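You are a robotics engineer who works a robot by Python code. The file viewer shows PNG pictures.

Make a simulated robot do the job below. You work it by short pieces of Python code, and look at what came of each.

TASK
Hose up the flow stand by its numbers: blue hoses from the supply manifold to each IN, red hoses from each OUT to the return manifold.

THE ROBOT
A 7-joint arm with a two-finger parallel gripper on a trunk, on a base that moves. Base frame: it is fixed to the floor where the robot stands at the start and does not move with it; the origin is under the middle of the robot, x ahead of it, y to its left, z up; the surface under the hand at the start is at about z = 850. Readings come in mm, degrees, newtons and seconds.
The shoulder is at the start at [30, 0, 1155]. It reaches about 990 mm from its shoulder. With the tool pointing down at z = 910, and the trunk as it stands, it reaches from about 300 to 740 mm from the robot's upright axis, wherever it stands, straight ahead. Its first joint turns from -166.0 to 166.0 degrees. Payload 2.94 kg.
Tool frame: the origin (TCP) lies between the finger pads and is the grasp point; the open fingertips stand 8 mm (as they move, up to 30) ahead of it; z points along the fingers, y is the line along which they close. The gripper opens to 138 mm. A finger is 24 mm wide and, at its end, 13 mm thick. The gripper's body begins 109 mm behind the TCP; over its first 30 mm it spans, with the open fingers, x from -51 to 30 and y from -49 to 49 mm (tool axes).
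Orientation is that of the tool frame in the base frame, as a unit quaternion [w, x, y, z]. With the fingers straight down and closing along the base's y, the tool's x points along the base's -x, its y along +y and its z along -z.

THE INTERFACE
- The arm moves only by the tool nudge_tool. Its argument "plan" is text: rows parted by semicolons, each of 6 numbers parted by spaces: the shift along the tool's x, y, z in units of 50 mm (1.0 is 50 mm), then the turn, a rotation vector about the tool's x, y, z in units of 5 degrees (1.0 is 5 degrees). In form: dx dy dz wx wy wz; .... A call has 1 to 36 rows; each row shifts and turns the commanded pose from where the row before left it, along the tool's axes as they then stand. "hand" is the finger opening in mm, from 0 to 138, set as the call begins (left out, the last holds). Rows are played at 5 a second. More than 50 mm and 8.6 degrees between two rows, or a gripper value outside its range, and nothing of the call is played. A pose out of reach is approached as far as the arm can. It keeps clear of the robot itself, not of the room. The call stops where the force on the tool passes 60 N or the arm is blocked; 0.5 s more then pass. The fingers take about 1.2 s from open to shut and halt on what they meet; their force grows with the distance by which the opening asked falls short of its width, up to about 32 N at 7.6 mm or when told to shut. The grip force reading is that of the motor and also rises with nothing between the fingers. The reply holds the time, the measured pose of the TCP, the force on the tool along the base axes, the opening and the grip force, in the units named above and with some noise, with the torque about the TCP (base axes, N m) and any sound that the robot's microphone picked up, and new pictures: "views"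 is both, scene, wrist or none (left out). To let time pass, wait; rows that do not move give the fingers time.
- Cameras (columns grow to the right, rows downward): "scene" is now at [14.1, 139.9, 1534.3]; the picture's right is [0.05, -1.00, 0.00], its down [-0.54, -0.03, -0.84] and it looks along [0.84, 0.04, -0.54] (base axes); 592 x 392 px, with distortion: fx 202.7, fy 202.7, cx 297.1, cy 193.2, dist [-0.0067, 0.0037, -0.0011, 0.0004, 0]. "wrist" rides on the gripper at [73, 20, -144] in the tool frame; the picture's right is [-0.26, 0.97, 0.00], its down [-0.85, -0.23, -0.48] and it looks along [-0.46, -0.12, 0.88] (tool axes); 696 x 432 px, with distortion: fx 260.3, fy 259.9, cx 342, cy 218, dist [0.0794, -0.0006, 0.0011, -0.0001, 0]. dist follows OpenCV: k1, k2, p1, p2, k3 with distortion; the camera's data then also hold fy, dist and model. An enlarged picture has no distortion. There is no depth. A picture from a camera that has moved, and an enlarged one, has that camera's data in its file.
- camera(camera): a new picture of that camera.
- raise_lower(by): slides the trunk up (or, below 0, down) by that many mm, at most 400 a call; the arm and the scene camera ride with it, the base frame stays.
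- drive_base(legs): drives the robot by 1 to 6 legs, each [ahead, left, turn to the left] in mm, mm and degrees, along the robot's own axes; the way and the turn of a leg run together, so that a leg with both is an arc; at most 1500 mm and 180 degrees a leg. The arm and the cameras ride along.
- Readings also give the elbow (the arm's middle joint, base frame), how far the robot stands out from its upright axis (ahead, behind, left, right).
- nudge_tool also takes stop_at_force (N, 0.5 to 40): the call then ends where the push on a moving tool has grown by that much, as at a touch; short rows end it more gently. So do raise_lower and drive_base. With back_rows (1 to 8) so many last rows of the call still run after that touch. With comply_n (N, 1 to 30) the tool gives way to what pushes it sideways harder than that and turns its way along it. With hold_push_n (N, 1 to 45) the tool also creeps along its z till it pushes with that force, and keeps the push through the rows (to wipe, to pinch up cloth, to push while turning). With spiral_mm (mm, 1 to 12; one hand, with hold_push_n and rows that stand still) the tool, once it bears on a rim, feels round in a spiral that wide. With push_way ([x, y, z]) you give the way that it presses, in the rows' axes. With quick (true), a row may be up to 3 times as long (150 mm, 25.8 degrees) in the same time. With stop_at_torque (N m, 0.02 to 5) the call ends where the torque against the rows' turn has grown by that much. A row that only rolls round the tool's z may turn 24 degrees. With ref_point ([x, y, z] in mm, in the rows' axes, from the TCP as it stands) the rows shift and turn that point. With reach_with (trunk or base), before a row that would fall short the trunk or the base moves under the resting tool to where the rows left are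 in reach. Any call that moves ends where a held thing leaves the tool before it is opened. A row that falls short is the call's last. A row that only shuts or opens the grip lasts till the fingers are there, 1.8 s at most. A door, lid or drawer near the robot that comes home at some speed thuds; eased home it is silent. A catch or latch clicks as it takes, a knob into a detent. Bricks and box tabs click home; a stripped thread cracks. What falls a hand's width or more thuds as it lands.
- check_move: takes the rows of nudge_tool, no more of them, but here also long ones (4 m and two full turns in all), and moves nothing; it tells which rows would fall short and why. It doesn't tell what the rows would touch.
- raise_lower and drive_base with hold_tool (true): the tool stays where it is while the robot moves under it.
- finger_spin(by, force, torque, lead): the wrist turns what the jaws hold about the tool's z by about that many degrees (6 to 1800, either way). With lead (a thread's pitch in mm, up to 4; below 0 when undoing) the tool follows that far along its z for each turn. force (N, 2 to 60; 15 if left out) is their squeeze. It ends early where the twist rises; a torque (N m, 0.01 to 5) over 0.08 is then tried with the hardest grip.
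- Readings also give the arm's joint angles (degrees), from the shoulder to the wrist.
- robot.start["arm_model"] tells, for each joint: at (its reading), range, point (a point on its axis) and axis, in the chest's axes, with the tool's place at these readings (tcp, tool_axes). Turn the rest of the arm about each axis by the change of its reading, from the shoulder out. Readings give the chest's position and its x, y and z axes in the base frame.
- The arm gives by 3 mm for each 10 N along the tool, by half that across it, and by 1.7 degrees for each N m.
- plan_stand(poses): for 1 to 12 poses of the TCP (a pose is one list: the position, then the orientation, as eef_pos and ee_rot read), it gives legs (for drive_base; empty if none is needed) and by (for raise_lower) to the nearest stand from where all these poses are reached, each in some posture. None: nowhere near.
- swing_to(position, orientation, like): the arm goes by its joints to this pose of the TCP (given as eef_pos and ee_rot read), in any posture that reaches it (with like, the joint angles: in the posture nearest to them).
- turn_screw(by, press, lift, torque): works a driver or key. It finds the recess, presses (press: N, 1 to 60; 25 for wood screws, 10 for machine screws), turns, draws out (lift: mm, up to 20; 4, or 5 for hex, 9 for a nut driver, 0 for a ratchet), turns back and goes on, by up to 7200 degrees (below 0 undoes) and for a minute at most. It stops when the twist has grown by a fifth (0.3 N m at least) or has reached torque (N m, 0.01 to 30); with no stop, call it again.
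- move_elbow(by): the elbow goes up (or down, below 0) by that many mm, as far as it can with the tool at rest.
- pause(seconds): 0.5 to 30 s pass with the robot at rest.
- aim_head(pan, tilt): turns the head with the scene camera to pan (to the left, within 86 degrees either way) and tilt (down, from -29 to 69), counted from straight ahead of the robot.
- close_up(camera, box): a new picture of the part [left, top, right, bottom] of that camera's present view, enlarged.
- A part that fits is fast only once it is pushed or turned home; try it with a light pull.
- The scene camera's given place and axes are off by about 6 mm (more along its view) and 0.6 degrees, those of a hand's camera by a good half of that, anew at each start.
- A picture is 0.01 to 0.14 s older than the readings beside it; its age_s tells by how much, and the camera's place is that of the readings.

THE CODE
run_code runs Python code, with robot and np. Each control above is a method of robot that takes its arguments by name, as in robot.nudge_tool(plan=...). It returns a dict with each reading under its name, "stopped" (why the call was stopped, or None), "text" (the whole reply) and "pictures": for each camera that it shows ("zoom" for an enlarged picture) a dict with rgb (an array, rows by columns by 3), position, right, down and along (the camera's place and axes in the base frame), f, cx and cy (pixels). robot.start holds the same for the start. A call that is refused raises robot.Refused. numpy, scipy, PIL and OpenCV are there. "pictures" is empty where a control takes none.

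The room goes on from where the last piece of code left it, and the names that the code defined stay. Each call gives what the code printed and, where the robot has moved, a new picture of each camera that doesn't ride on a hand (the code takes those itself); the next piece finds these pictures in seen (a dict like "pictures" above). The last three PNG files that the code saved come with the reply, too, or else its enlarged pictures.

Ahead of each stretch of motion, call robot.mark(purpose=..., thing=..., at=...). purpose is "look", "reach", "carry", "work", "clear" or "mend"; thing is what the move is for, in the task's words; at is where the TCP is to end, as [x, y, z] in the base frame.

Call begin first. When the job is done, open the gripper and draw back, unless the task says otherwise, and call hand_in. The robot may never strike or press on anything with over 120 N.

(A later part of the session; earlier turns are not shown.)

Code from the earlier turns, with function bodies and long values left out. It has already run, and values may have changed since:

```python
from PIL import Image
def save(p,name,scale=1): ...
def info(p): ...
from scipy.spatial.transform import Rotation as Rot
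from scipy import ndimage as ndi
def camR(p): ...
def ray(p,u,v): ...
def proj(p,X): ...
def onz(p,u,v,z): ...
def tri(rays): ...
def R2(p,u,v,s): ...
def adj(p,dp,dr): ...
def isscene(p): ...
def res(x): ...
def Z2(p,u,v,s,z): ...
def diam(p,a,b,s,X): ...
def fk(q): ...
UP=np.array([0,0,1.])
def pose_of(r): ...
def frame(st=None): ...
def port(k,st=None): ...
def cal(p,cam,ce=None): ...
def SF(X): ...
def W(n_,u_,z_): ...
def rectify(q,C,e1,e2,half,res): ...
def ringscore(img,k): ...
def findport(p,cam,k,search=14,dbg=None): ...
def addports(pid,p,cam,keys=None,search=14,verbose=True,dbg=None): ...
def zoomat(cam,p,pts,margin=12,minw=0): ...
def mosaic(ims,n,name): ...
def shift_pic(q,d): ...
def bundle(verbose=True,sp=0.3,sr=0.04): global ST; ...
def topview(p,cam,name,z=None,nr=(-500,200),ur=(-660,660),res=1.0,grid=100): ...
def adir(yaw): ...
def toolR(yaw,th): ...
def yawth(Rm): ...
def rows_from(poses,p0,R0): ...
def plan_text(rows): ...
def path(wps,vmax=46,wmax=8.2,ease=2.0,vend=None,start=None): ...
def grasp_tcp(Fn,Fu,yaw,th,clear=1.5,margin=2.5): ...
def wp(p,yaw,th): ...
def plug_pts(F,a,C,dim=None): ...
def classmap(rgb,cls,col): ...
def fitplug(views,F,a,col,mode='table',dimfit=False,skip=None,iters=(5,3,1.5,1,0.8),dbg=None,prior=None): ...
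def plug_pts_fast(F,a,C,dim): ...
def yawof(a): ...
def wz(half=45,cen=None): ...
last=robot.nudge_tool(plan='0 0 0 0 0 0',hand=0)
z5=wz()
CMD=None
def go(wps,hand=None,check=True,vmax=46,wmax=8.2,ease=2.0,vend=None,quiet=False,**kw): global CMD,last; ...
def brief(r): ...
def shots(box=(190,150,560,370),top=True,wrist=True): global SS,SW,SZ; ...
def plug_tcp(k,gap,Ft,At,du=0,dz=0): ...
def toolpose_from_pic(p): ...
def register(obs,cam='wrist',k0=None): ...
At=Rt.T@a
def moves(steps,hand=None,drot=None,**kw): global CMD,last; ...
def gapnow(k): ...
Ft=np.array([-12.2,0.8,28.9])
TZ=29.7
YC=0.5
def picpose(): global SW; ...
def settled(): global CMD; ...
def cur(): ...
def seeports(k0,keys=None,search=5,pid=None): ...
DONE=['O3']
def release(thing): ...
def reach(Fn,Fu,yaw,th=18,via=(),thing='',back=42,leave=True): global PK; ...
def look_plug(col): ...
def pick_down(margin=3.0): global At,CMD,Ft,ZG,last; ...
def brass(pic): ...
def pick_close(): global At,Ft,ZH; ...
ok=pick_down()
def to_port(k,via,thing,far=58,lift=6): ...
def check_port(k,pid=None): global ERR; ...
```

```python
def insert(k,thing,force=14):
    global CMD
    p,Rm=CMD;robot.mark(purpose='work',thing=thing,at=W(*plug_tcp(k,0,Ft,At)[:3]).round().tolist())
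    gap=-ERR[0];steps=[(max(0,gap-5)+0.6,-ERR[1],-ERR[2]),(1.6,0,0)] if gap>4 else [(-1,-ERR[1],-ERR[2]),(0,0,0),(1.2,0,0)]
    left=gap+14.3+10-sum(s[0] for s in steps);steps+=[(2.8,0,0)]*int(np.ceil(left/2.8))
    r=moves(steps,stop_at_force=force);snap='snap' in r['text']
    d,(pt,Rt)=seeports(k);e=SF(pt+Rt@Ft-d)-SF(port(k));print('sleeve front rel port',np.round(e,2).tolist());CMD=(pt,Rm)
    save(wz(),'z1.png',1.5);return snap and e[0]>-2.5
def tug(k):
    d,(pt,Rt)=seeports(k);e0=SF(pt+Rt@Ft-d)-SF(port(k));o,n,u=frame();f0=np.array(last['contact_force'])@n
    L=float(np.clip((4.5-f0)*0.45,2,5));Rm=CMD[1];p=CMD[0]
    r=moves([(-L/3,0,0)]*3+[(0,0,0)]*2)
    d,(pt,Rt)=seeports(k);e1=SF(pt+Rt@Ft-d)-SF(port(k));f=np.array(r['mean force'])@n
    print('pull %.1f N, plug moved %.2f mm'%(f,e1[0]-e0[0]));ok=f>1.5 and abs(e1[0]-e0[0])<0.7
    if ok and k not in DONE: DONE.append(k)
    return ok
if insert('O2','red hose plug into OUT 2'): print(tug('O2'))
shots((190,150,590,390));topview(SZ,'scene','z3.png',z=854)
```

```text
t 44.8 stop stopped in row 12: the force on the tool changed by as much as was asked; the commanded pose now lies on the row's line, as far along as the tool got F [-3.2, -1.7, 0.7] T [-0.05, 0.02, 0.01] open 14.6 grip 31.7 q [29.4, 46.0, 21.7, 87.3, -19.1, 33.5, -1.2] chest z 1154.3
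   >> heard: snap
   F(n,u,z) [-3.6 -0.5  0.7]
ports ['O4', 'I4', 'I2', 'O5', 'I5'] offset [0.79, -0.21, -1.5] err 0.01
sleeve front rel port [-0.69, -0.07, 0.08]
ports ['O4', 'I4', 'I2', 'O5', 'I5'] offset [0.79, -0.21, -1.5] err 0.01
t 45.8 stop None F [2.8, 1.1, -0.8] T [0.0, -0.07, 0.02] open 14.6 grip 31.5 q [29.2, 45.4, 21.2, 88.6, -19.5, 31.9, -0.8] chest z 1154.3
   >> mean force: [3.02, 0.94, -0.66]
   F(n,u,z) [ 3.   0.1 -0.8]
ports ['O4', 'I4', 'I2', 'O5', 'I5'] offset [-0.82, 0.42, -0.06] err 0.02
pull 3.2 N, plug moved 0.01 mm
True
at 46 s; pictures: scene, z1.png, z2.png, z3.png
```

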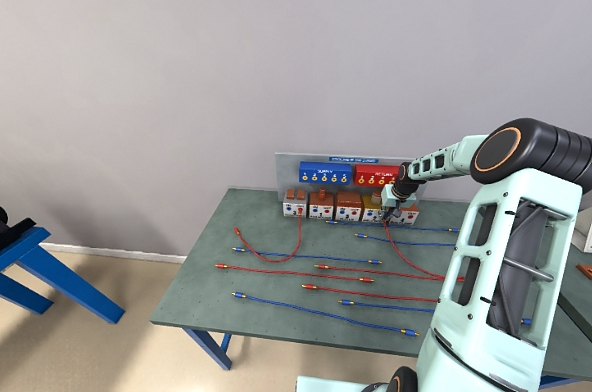

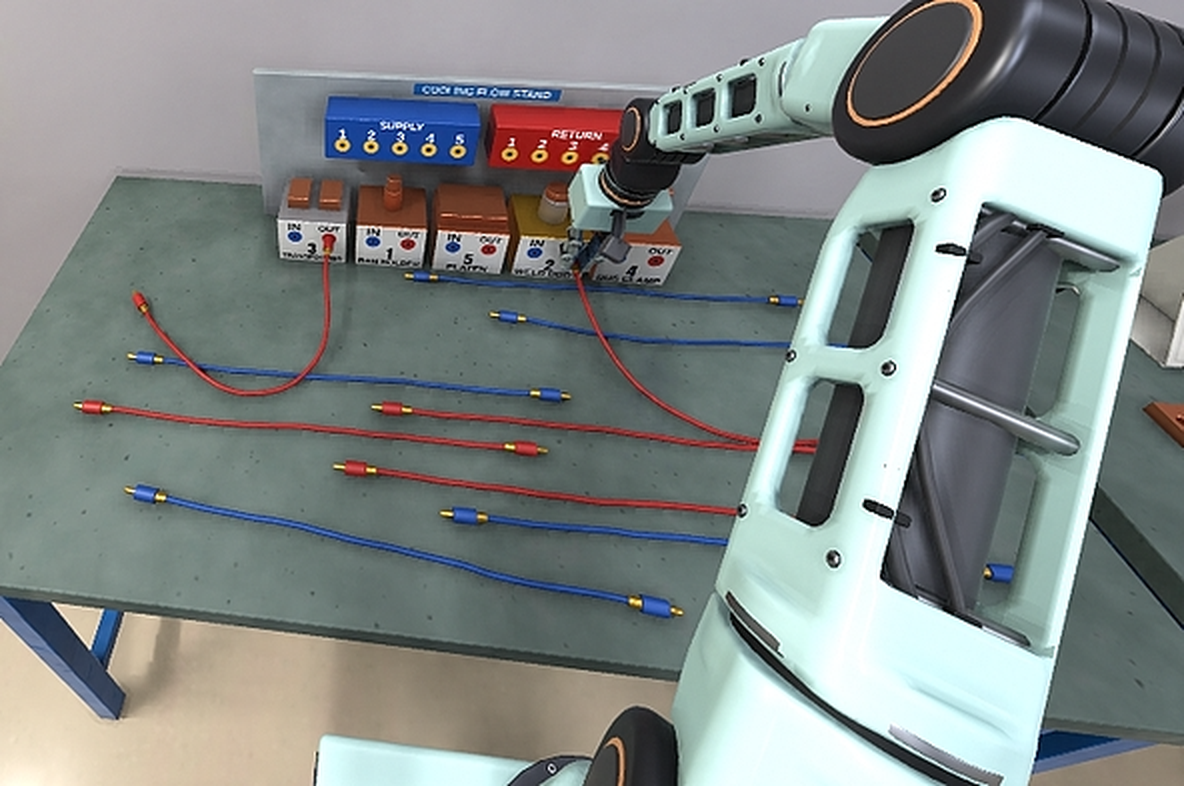

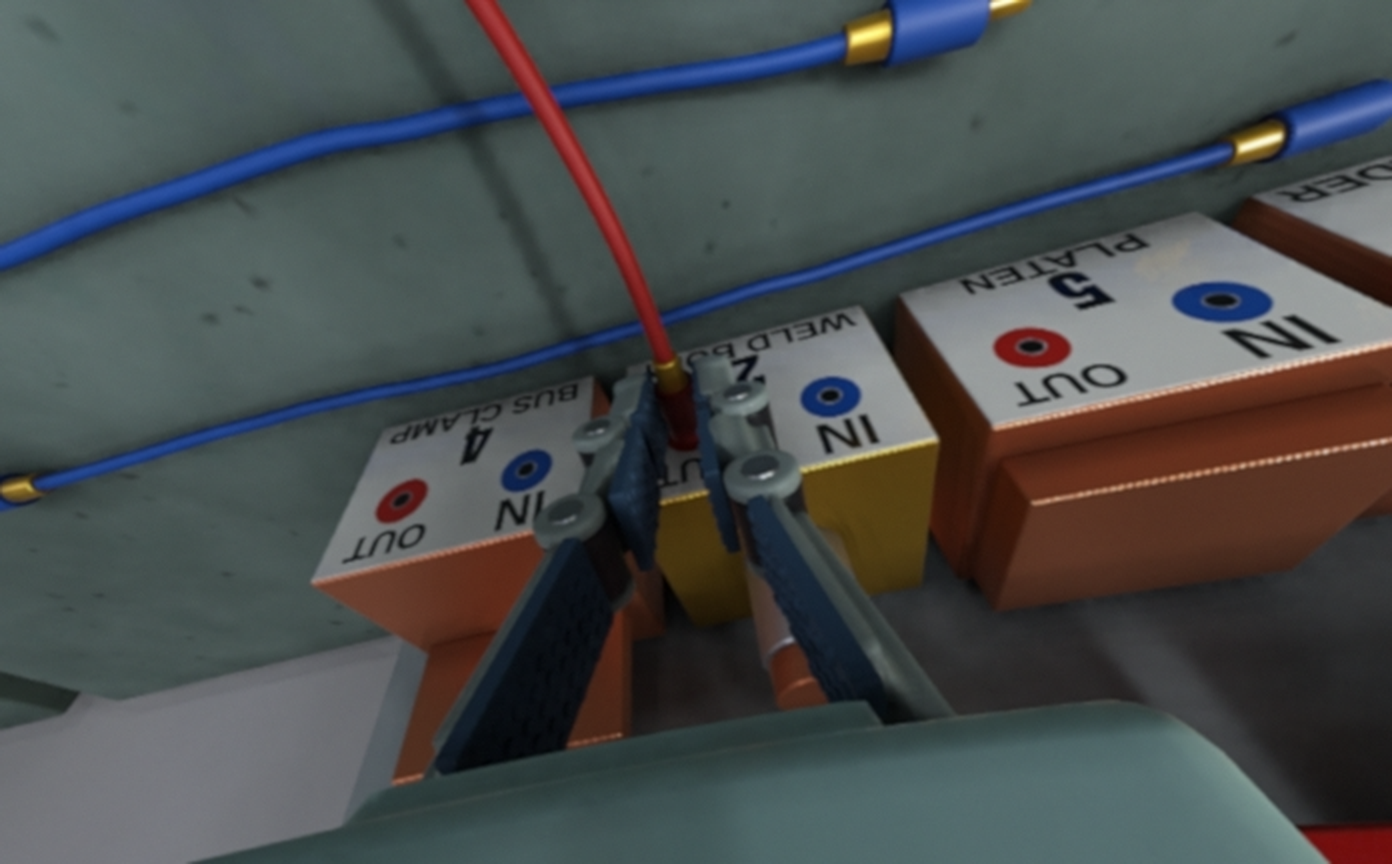

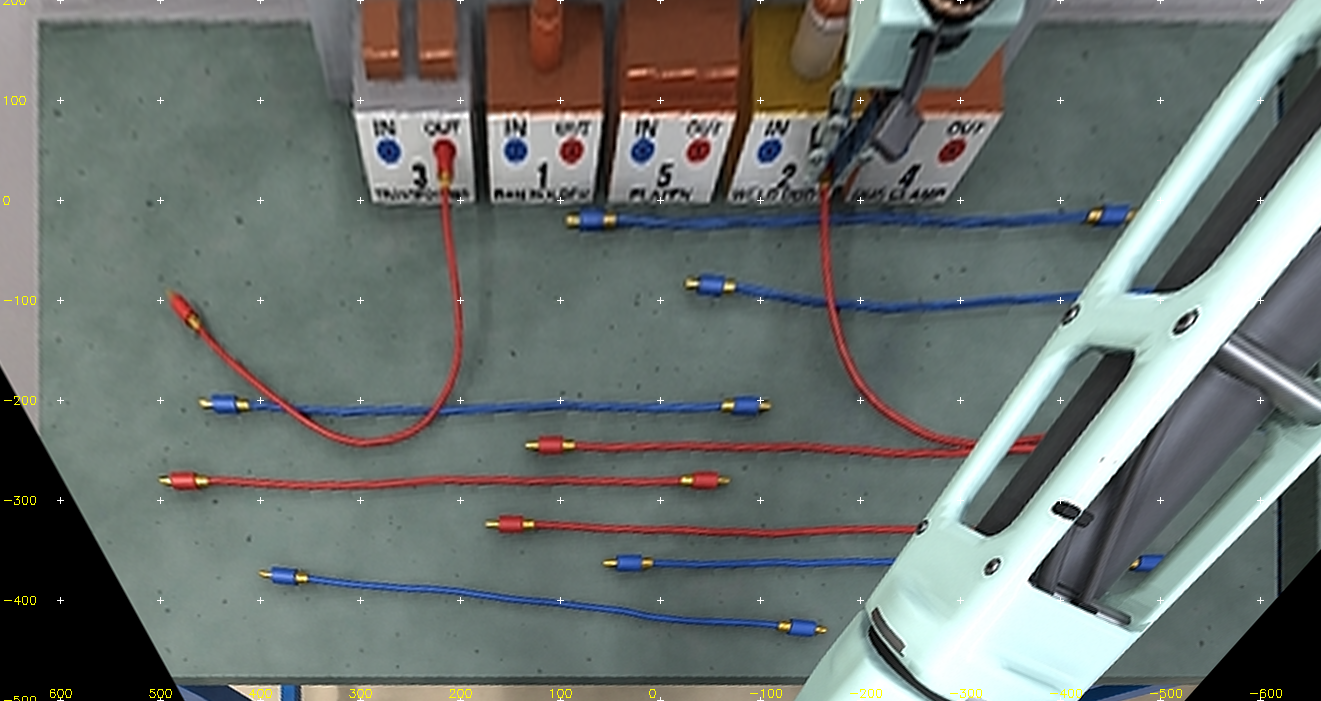

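```python
release('red hose plug in OUT 2')
reach(-85,-39,86,via=[(-75,-115,985,35,18)],thing='blue hose, plug for IN 2')
nm,er=look_plug('b')
```

```text
t 46.6 stop None F [-0.1, -0.2, -0.2] T [0.04, -0.01, 0.02] open 27.5 grip 0.1 q [29.3, 45.2, 21.2, 89.0, -19.5, 31.7, -0.8] chest z 1154.3
   >> mean force: [1.12, 0.34, -0.29]
   F(n,u,z) [-0.2 -0.2 -0.2]
t 50.0 stop None F [0.7, 0.3, -0.1] T [0.0, -0.03, -0.01] open 27.5 grip 0.0 q [46.4, 57.8, 50.7, 83.8, -27.8, 57.8, -81.6] chest z 1153.9
   stand frame [-88.4 -72.7 924. ] [86.  17.9] asked [-87.5 -75.  921.9  86.   18. ] rows 15
plug [-87.8 -37.4 857.4] 84.4 56 0.1
at 50 s; pictures: scene, z1.png, z2.png
```

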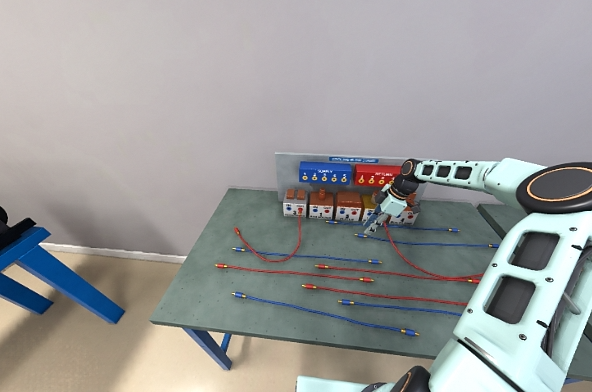

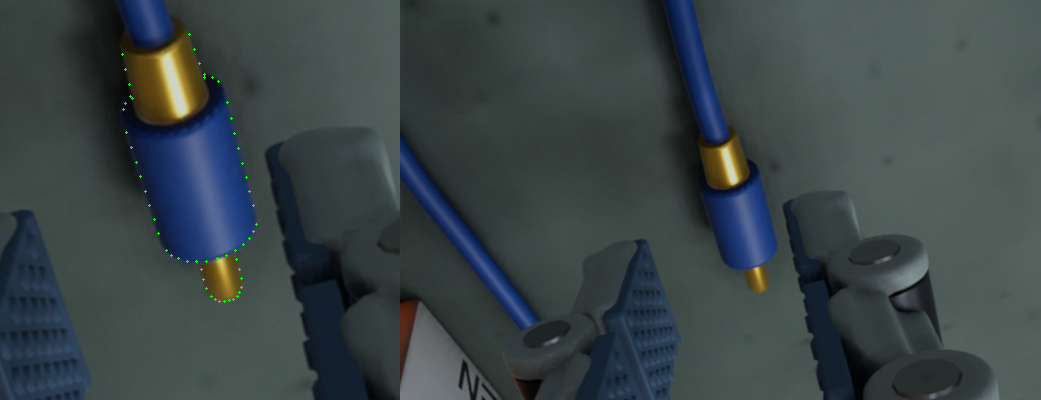

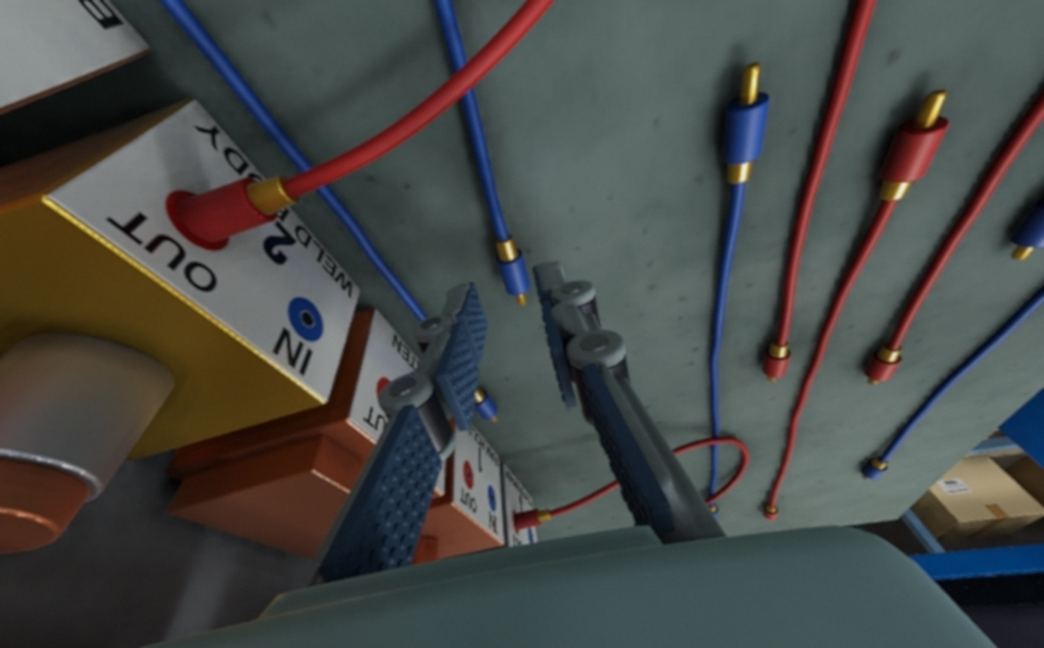

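```python
assert pick_down() and pick_close()
to_port('I2',[(-96,-62,910,76,18),(-115,-68,930,32,18)],'blue hose to IN 2')
check_port('I2','w11')
```

```text
t 53.0 stop stopped in row 12: the force on the tool changed by as much as was asked; the commanded pose now lies on the row's line, as far along as the tool got F [-0.3, 0.6, 1.4] T [0.0, 0.01, -0.02] open 27.5 grip 0.0 q [44.5, 60.4, 48.0, 85.5, -29.2, 52.3, -79.3] chest z 1153.9
axis z 857.9 Ft [-15.1   1.1  31.3] [-0.951, -0.004, 0.308] margin 3.5 58 0.05
t 53.7 stop None F [0.5, -0.1, -0.1] T [-0.01, -0.03, 0.01] open 14.9 grip 31.9 q [44.5, 60.4, 48.0, 85.5, -29.2, 52.3, -79.3] chest z 1153.9
   >> mean force: [-0.22, -0.12, 0.17]
   F(n,u,z) [ 0.4 -0.3 -0.1]
brass [[4895.   354.4  182.4  125.   227. ]
 [1046.   416.9  361.7  342.   380. ]] [[5648.   352.9  184.   125.   228. ]
 [ 242.   448.2  262.6  241.   278. ]
 [ 775.   407.6  364.5  347.   381. ]]
t 57.2 stop None F [0.5, -0.7, -0.5] T [0.05, -0.02, 0.03] open 14.9 grip 31.8 q [20.7, 40.9, 15.0, 95.4, -13.9, 28.1, 0.8] chest z 1153.9
   stand frame [-42.7 -93.3 924.2] [-0.1 17.5] asked [-44.3 -92.5 925.2   0.   17.9] rows 15
ports ['O4', 'I4', 'O5', 'I5', 'O1'] offset [0.8, -0.64, 0.46] err 0.02
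ferrule then [5648.   352.9  184.   125.   228. ] now [4628.   350.3  185.   127.   227. ]
tip rel port [-5.34, -0.26, -1.73] plug yaw -0.1 pitch -0.5
at 57 s; pictures: scene, z1.png, z2.png
```

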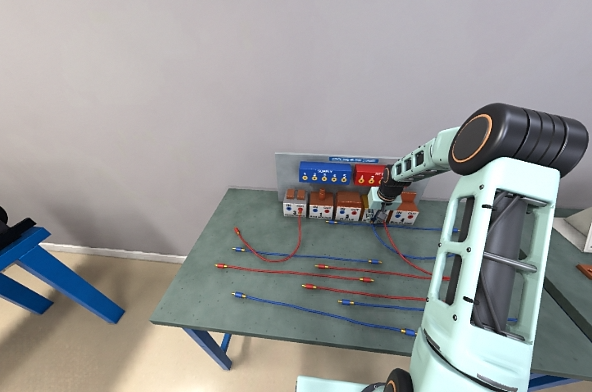

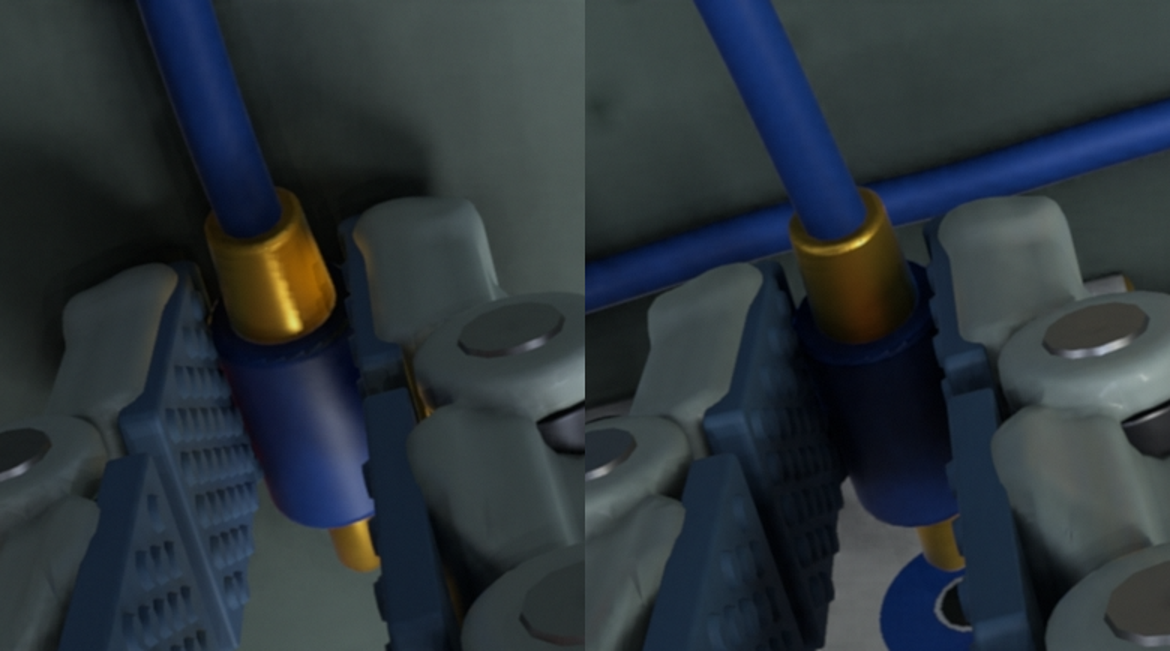

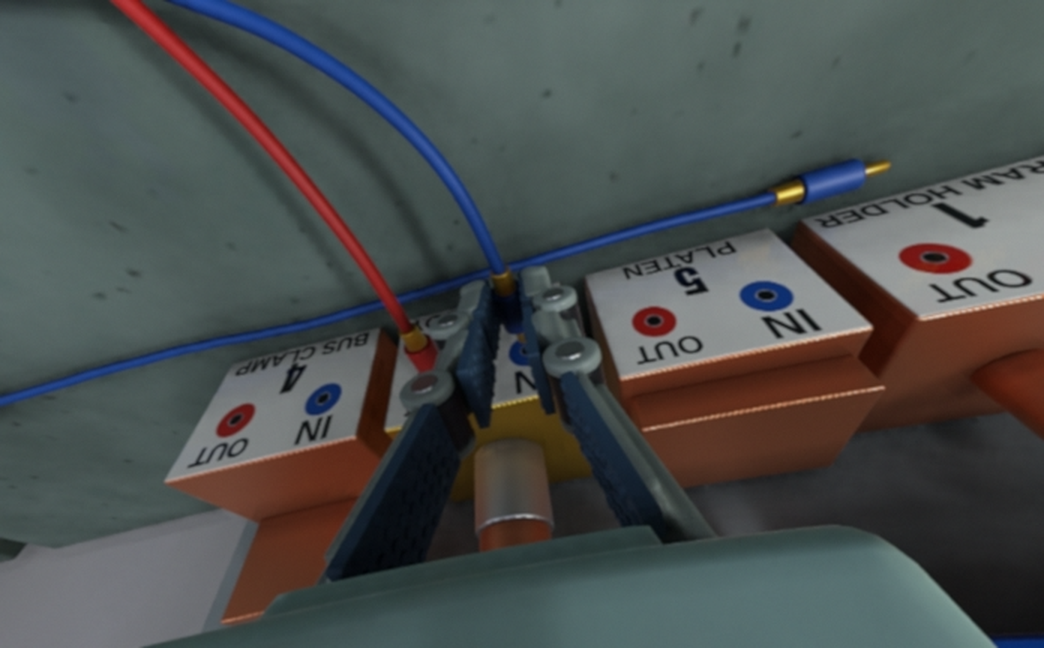

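```python
assert insert('I2','blue hose plug into IN 2') and tug('I2')
release('blue hose plug in IN 2')
reach(-245,120,90,via=[(-140,-10,985,40,18)],thing='red hose, plug for OUT 5')
nm,er=look_plug('r')
SZ=robot.close_up(camera='scene',box=[190,150,590,390])['pictures']['zoom'];topview(SZ,'scene','z3.png',z=854)
```

```text
t 60.1 stop stopped in row 12: the force on the tool changed by as much as was asked; the commanded pose now lies on the row's line, as far along as the tool got F [-3.1, -1.3, 0.8] T [0.0, 0.07, 0.0] open 14.9 grip 31.0 q [20.0, 43.6, 15.0, 89.8, -13.6, 31.8, 0.3] chest z 1153.9
   >> heard: snap
   F(n,u,z) [-3.4 -0.2  0.8]
ports ['O4', 'I4', 'O5', 'I5', 'O1'] offset [-0.01, -0.65, -0.6] err 0.01
sleeve front rel port [-0.33, -0.04, -0.22]
ports ['O4', 'I4', 'O5', 'I5', 'O1'] offset [-0.01, -0.65, -0.59] err 0.01
t 61.2 stop None F [4.3, 2.1, -2.7] T [0.0, 0.05, -0.04] open 14.9 grip 31.8 q [19.8, 42.8, 14.6, 91.4, -13.9, 29.7, 0.7] chest z 1154.3
   >> mean force: [3.27, 1.76, -3.6]
   F(n,u,z) [ 4.8  0.6 -2.7]
ports ['O4', 'I4', 'O5', 'I5', 'O1'] offset [-1.05, -0.91, -0.13] err 0.01
pull 3.7 N, plug moved -0.10 mm
t 62.2 stop None F [-0.7, -0.6, -0.3] T [0.0, 0.0, 0.02] open 27.9 grip 0.0 q [19.7, 42.9, 14.6, 91.2, -13.9, 30.0, 0.7] chest z 1154.6
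   >> mean force: [0.49, 0.27, -0.64]
   F(n,u,z) [-0.9 -0.3 -0.3]
t 66.0 stop None F [-0.7, -0.1, 0.1] T [0.01, -0.04, 0.0] open 27.9 grip 0.0 q [41.3, 37.3, 50.6, 122.1, -18.5, 33.0, -71.3] chest z 1154.6
   stand frame [-243.5   86.8  923.7] [89.9 18.1] asked [-245.    83.9  921.9   90.    18. ] rows 16
plug [-246.9  120.4  857.4] 89.9 56 0.11
at 66 s; pictures: scene, z1.png, z2.png, z3.png
```

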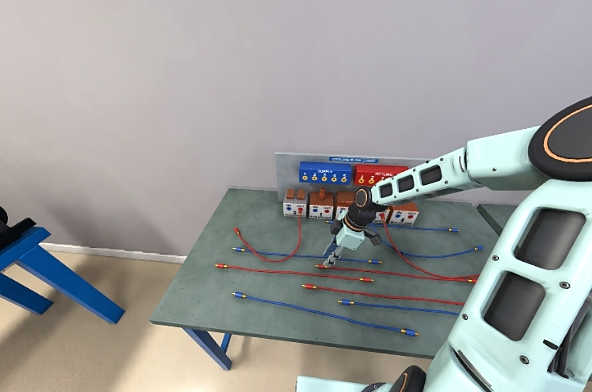

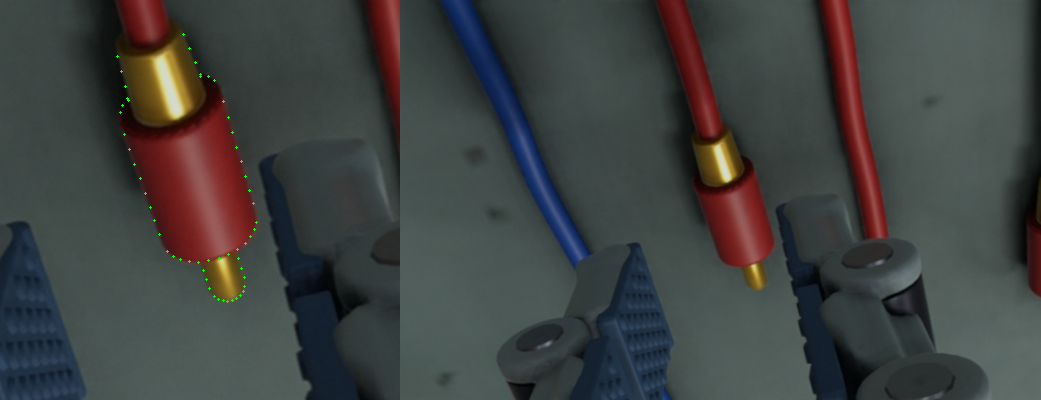

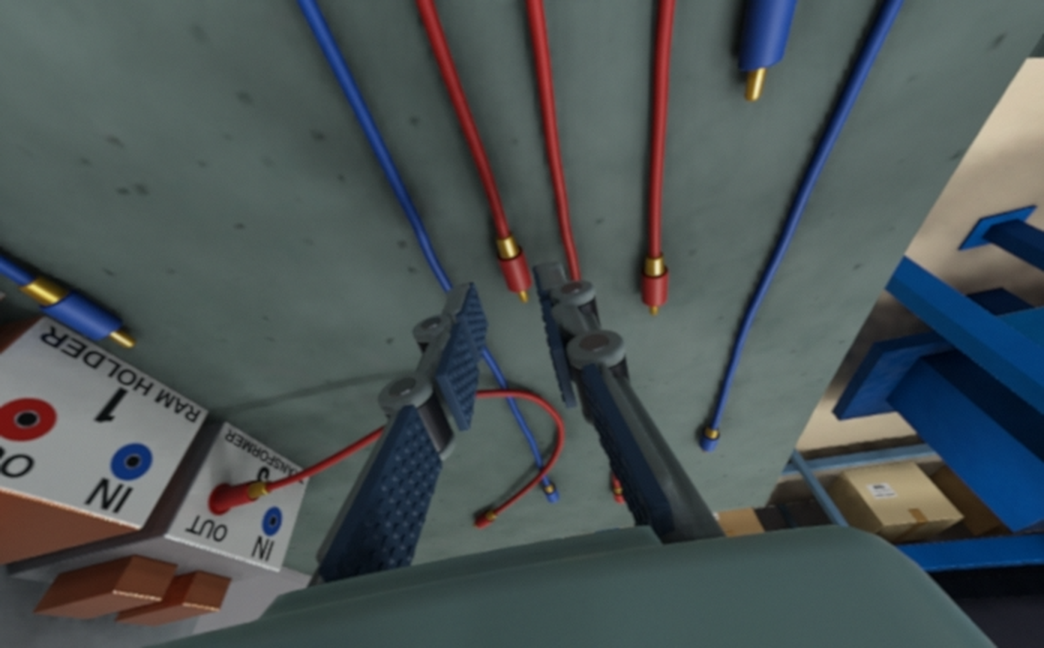

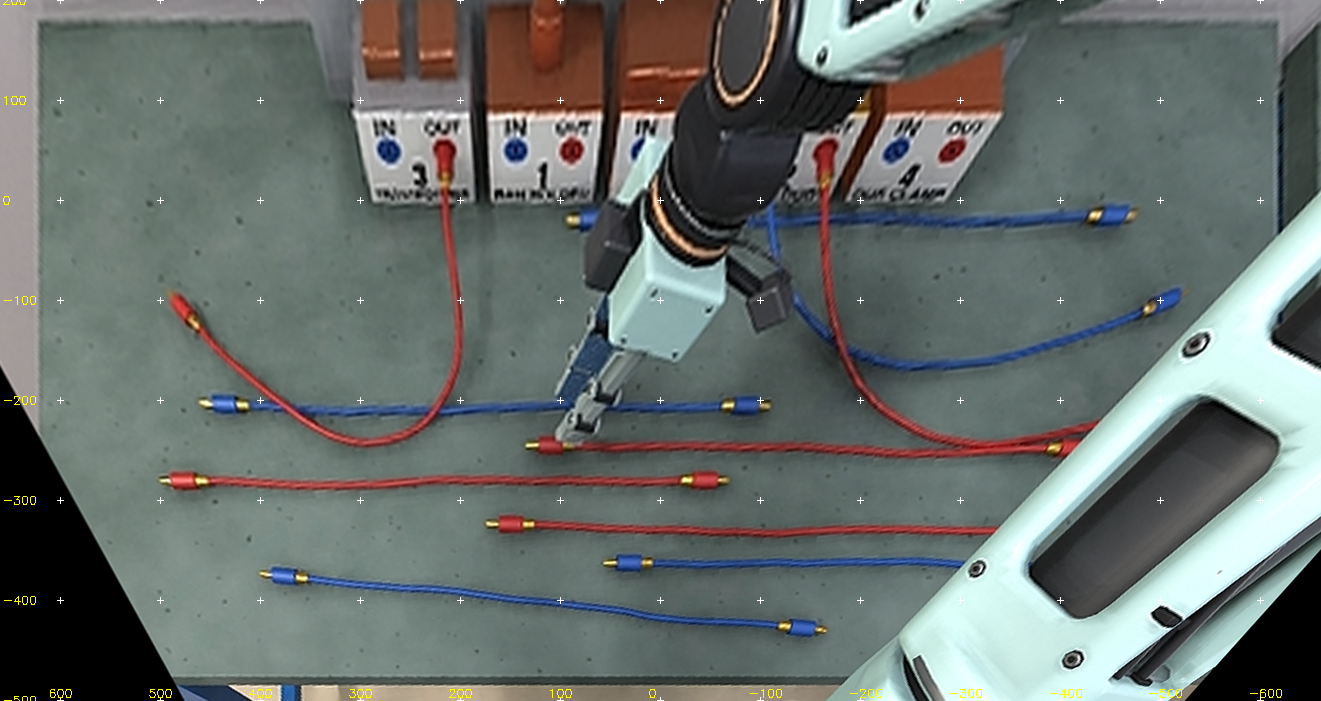

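```python
reach(-205,-97,-90,via=[(-235,30,965,10,18)],thing='blue hose, plug for IN 1',leave=False)
nm,er=look_plug('b')
SZ=robot.close_up(camera='scene',box=[190,150,590,390])['pictures']['zoom'];topview(SZ,'scene','z3.png',z=854)
```

```text
t 71.5 stop None F [-0.2, 0.0, -0.5] T [0.03, -0.06, 0.0] open 27.9 grip 0.2 q [-18.3, 32.1, -18.0, 113.6, -14.0, 37.9, 104.2] chest z 1154.4
   stand frame [-204.6  -58.9  923.7] [-90.1  18.2] asked [-205.   -60.9  921.9  -90.    18. ] rows 26
plug [-209.   -95.1  857.4] -90.2 57 0.1
at 72 s; pictures: scene, z1.png, z2.png, z3.png
```

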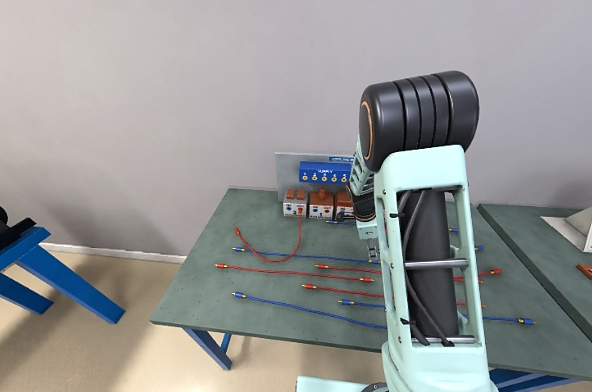

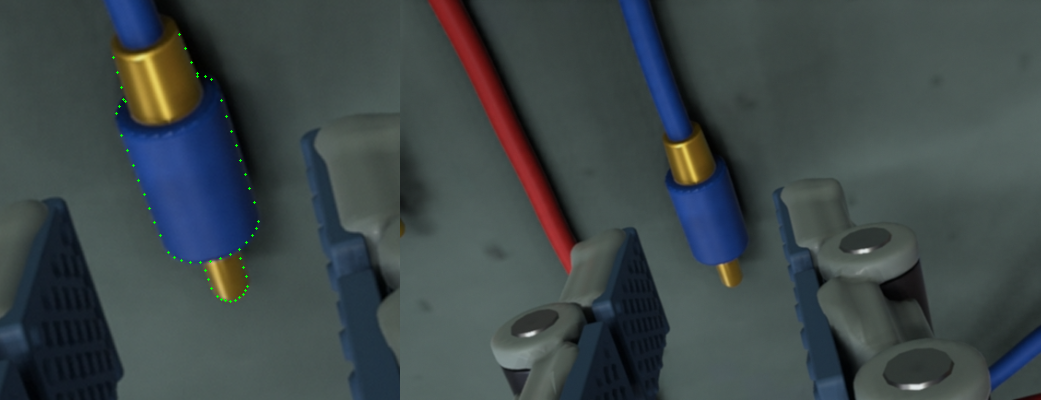

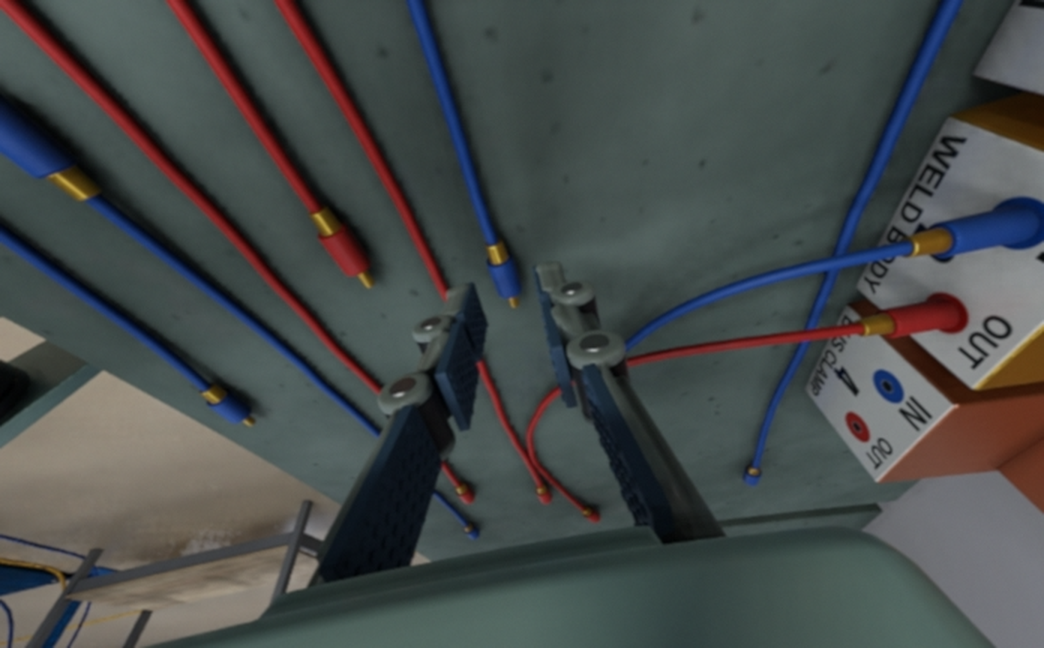

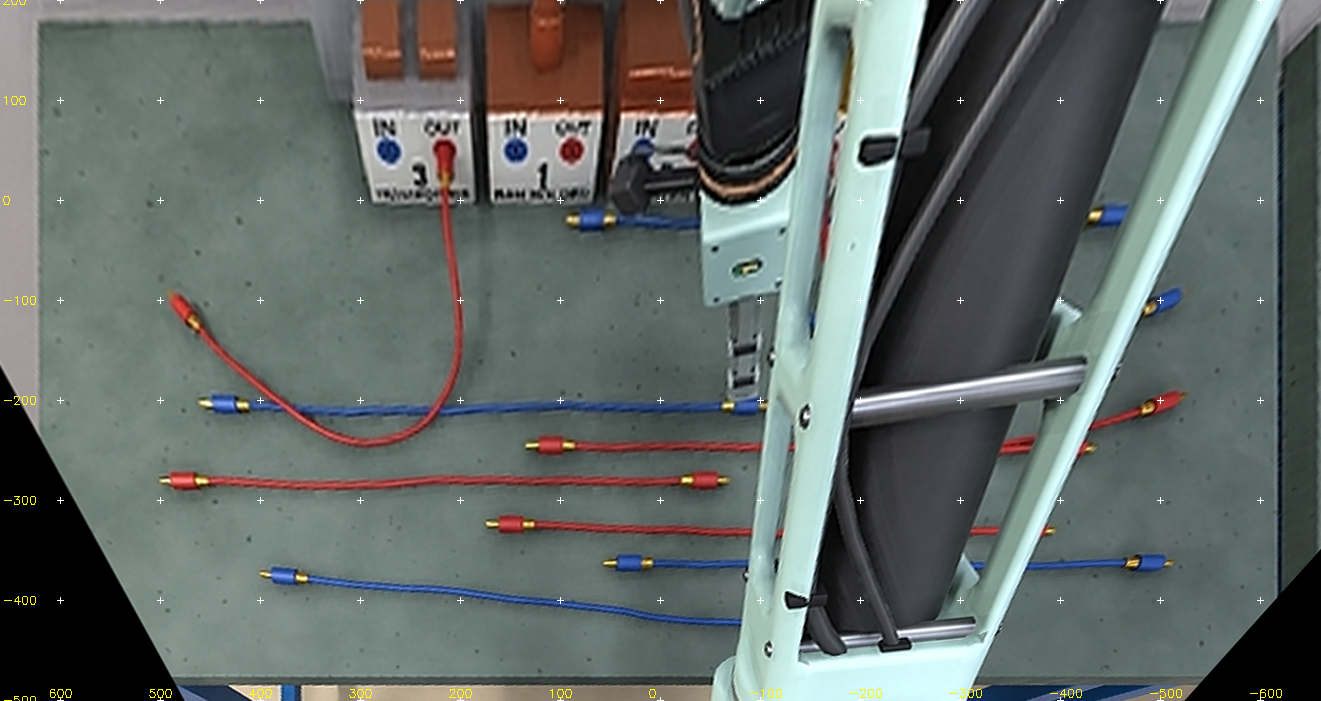

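```python
assert pick_down() and pick_close()
to_port('I1',[(-203,-62,912,-84,18),(-150,70,935,-35,18)],'blue hose to IN 1')
check_port('I1','w12')
SZ=robot.close_up(camera='scene',box=[190,150,590,390])['pictures']['zoom'];topview(SZ,'scene','z3.png',z=854)
```

```text
t 74.6 stop stopped in row 13: the force on the tool changed by as much as was asked; the commanded pose now lies on the row's line, as far along as the tool got F [0.6, 0.0, 0.1] T [-0.03, 0.01, 0.04] open 27.9 grip 0.1 q [-17.1, 36.8, -18.4, 115.0, -13.7, 31.7, 104.5] chest z 1154.4
axis z 858.0 Ft [-13.4   2.4  30.8] [-0.95, 0.007, 0.312] margin 1.7 57 0.05
t 75.4 stop None F [0.8, 0.0, -0.4] T [0.0, -0.03, -0.01] open 14.8 grip 31.7 q [-17.1, 36.8, -18.4, 115.0, -13.7, 31.7, 104.5] chest z 1154.4
   >> mean force: [-0.12, -0.32, 0.13]
   F(n,u,z) [ 0.8 -0.3 -0.4]
brass [[5441.   358.7  171.6  113.   216. ]
 [1035.   422.6  351.7  332.   370. ]] [[5723.   348.1  174.4  116.   219. ]
 [ 689.   405.1  354.9  337.   372. ]]
t 79.1 stop None F [-0.1, 0.5, -0.9] T [0.05, -0.02, 0.03] open 14.8 grip 32.0 q [-6.7, 42.5, 12.5, 91.8, -25.1, 31.4, 35.2] chest z 1154.4
   stand frame [-40.  142.6 924.5] [-0.5 17.9] asked [-42.6 143.5 925.2   0.   18.2] rows 16
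ports ['O5', 'I5', 'I3'] offset [-0.22, -0.81, -0.03] err 0.01
ferrule then [5723.   348.1  174.4  116.   219. ] now [5051.   347.6  174.4  115.   218. ]
tip rel port [-3.26, -0.38, -0.86] plug yaw -0.5 pitch -0.3
at 79 s; pictures: scene, z1.png, z2.png, z3.png
```

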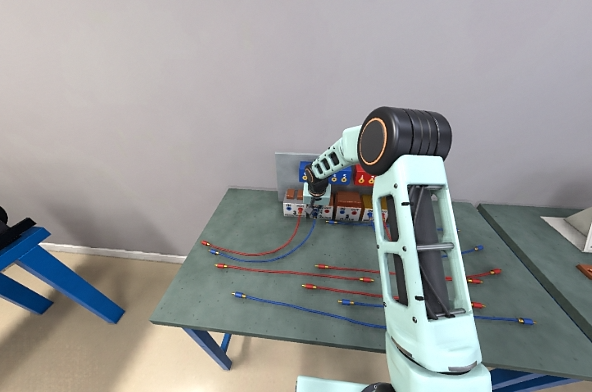

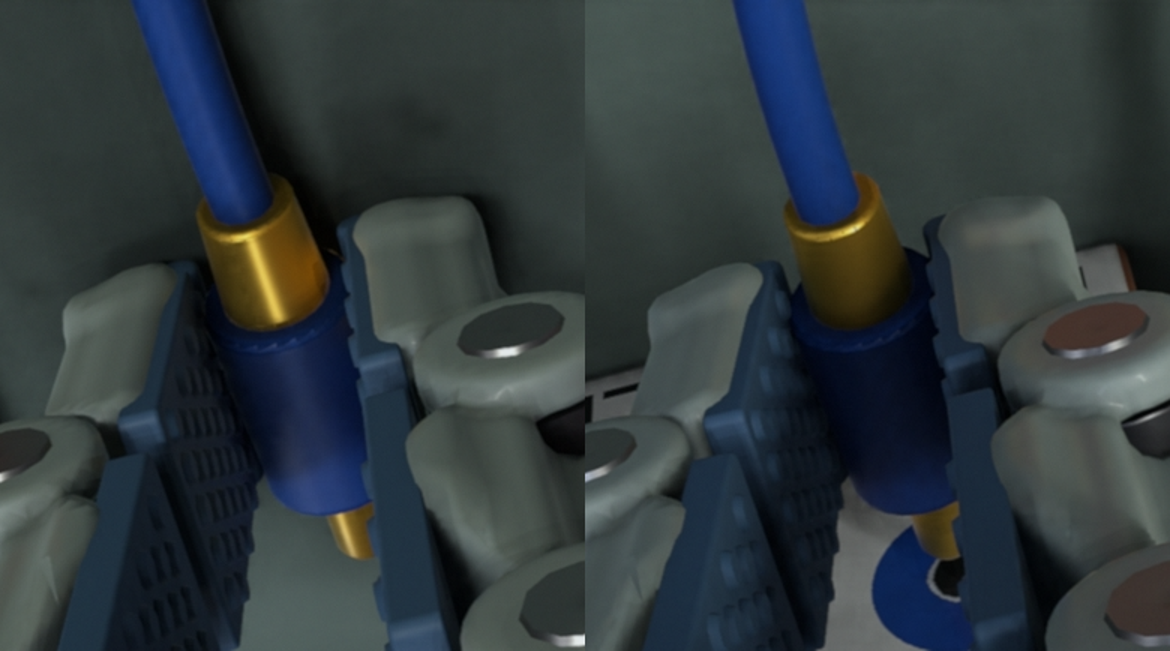

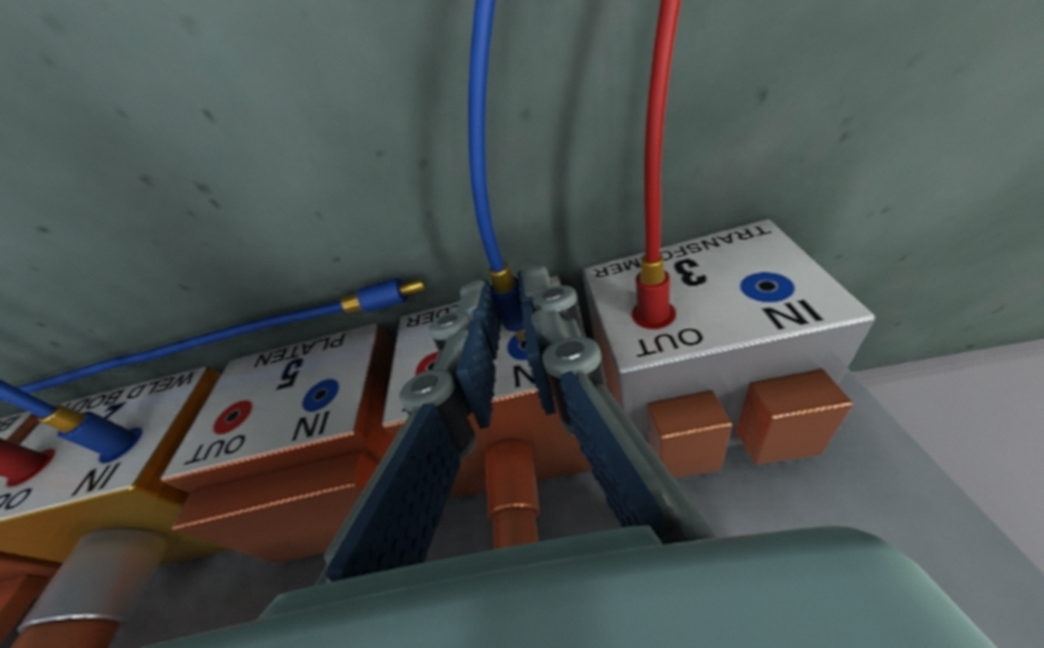

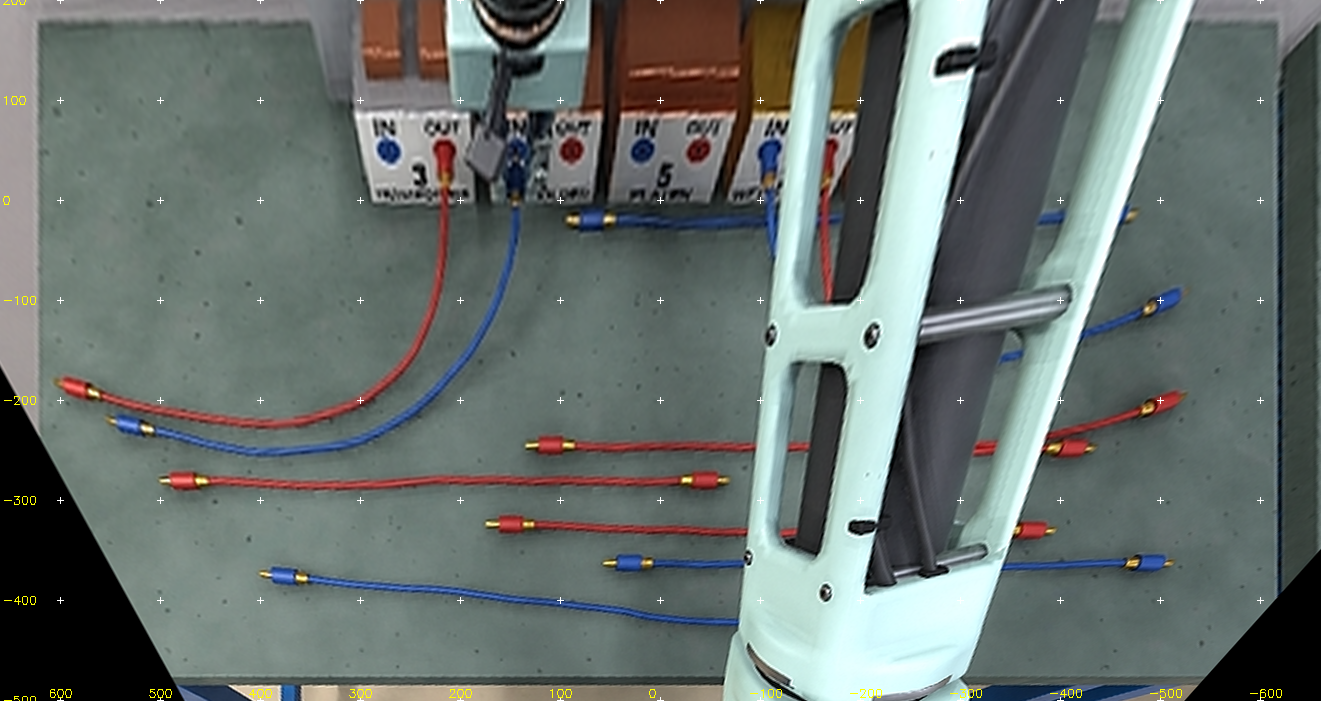

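```python
def insert(k,thing,force=14):
    global CMD
    p,Rm=CMD;robot.mark(purpose='work',thing=thing,at=W(*plug_tcp(k,0,Ft,At)[:3]).round().tolist())
    gap=-ERR[0]
    steps=[(max(0,gap-5)+0.6,-ERR[1],-ERR[2]),(1.6,0,0)] if gap>4 else [(0.2,-ERR[1],-ERR[2]),(0.8,0,0),(1.6,0,0)] if gap>1.8 else [(-1,-ERR[1],-ERR[2]),(0,0,0),(1.2,0,0)]
    left=gap+14.3+10-sum(s[0] for s in steps);steps+=[(2.8,0,0)]*int(np.ceil(left/2.8))
    r=moves(steps,stop_at_force=force);snap='snap' in r['text']
    d,(pt,Rt)=seeports(k);e=SF(pt+Rt@Ft-d)-SF(port(k));print('sleeve front rel port',np.round(e,2).tolist());CMD=(pt,Rm)
    save(wz(),'z1.png',1.5);return snap and e[0]>-2.5
def top(name='z3.png'):
    global SZ
    SZ=robot.close_up(camera='scene',box=[190,150,590,390])['pictures']['zoom'];topview(SZ,'scene',name,z=854)
assert insert('I1','blue hose plug into IN 1') and tug('I1')
release('blue hose plug in IN 1')
reach(-246.5,120.4,90,via=[(-140,115,980,40,18)],thing='red hose, plug for OUT 5')
nm,er=look_plug('r');top()
```

```text
t 82.1 stop stopped in row 12: the force on the tool changed by as much as was asked; the commanded pose now lies on the row's line, as far along as the tool got F [-4.7, 1.0, 1.0] T [0.05, 0.04, 0.06] open 14.8 grip 32.4 q [-5.0, 45.2, 15.1, 86.8, -26.8, 34.9, 34.8] chest z 1154.6
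   >> heard: snap
   F(n,u,z) [-4.1  2.5  1. ]
ports ['O5', 'I5', 'O1', 'I3'] offset [-1.02, -0.4, 0.28] err 0.02
sleeve front rel port [-0.44, 0.06, -0.11]
ports ['O5', 'I5', 'O1', 'I3'] offset [-1.02, -0.4, 0.27] err 0.01
t 83.1 stop None F [4.4, 4.2, -1.5] T [0.1, 0.0, 0.04] open 14.8 grip 32.0 q [-5.0, 44.6, 14.7, 88.2, -27.1, 33.3, 35.2] chest z 1154.6
   >> mean force: [4.11, 4.59, -1.66]
   F(n,u,z) [ 5.5  2.5 -1.5]
ports ['O5', 'I5', 'O1', 'I3'] offset [0.71, -0.39, 1.39] err 0.01
pull 5.4 N, plug moved -0.05 mm
t 84.2 stop None F [-0.2, 0.0, 0.5] T [-0.04, 0.0, 0.03] open 27.4 grip 0.0 q [-5.0, 44.6, 14.8, 88.1, -27.0, 33.4, 35.0] chest z 1154.6
   >> mean force: [0.01, 0.28, -0.5]
   F(n,u,z) [-0.2  0.1  0.5]
t 87.7 stop None F [0.2, -0.2, -1.2] T [-0.02, 0.04, -0.01] open 27.4 grip 0.1 q [46.6, 42.2, 57.6, 122.4, -29.4, 34.8, -62.1] chest z 1155.1
   stand frame [-245.1   86.1  920.9] [89.7 18.4] asked [-246.5   84.3  921.9   90.    18. ] rows 15
plug [-246.9  119.9  857.4] 89.7 56 0.1
at 88 s; pictures: scene, z1.png, z2.png, z3.png
```

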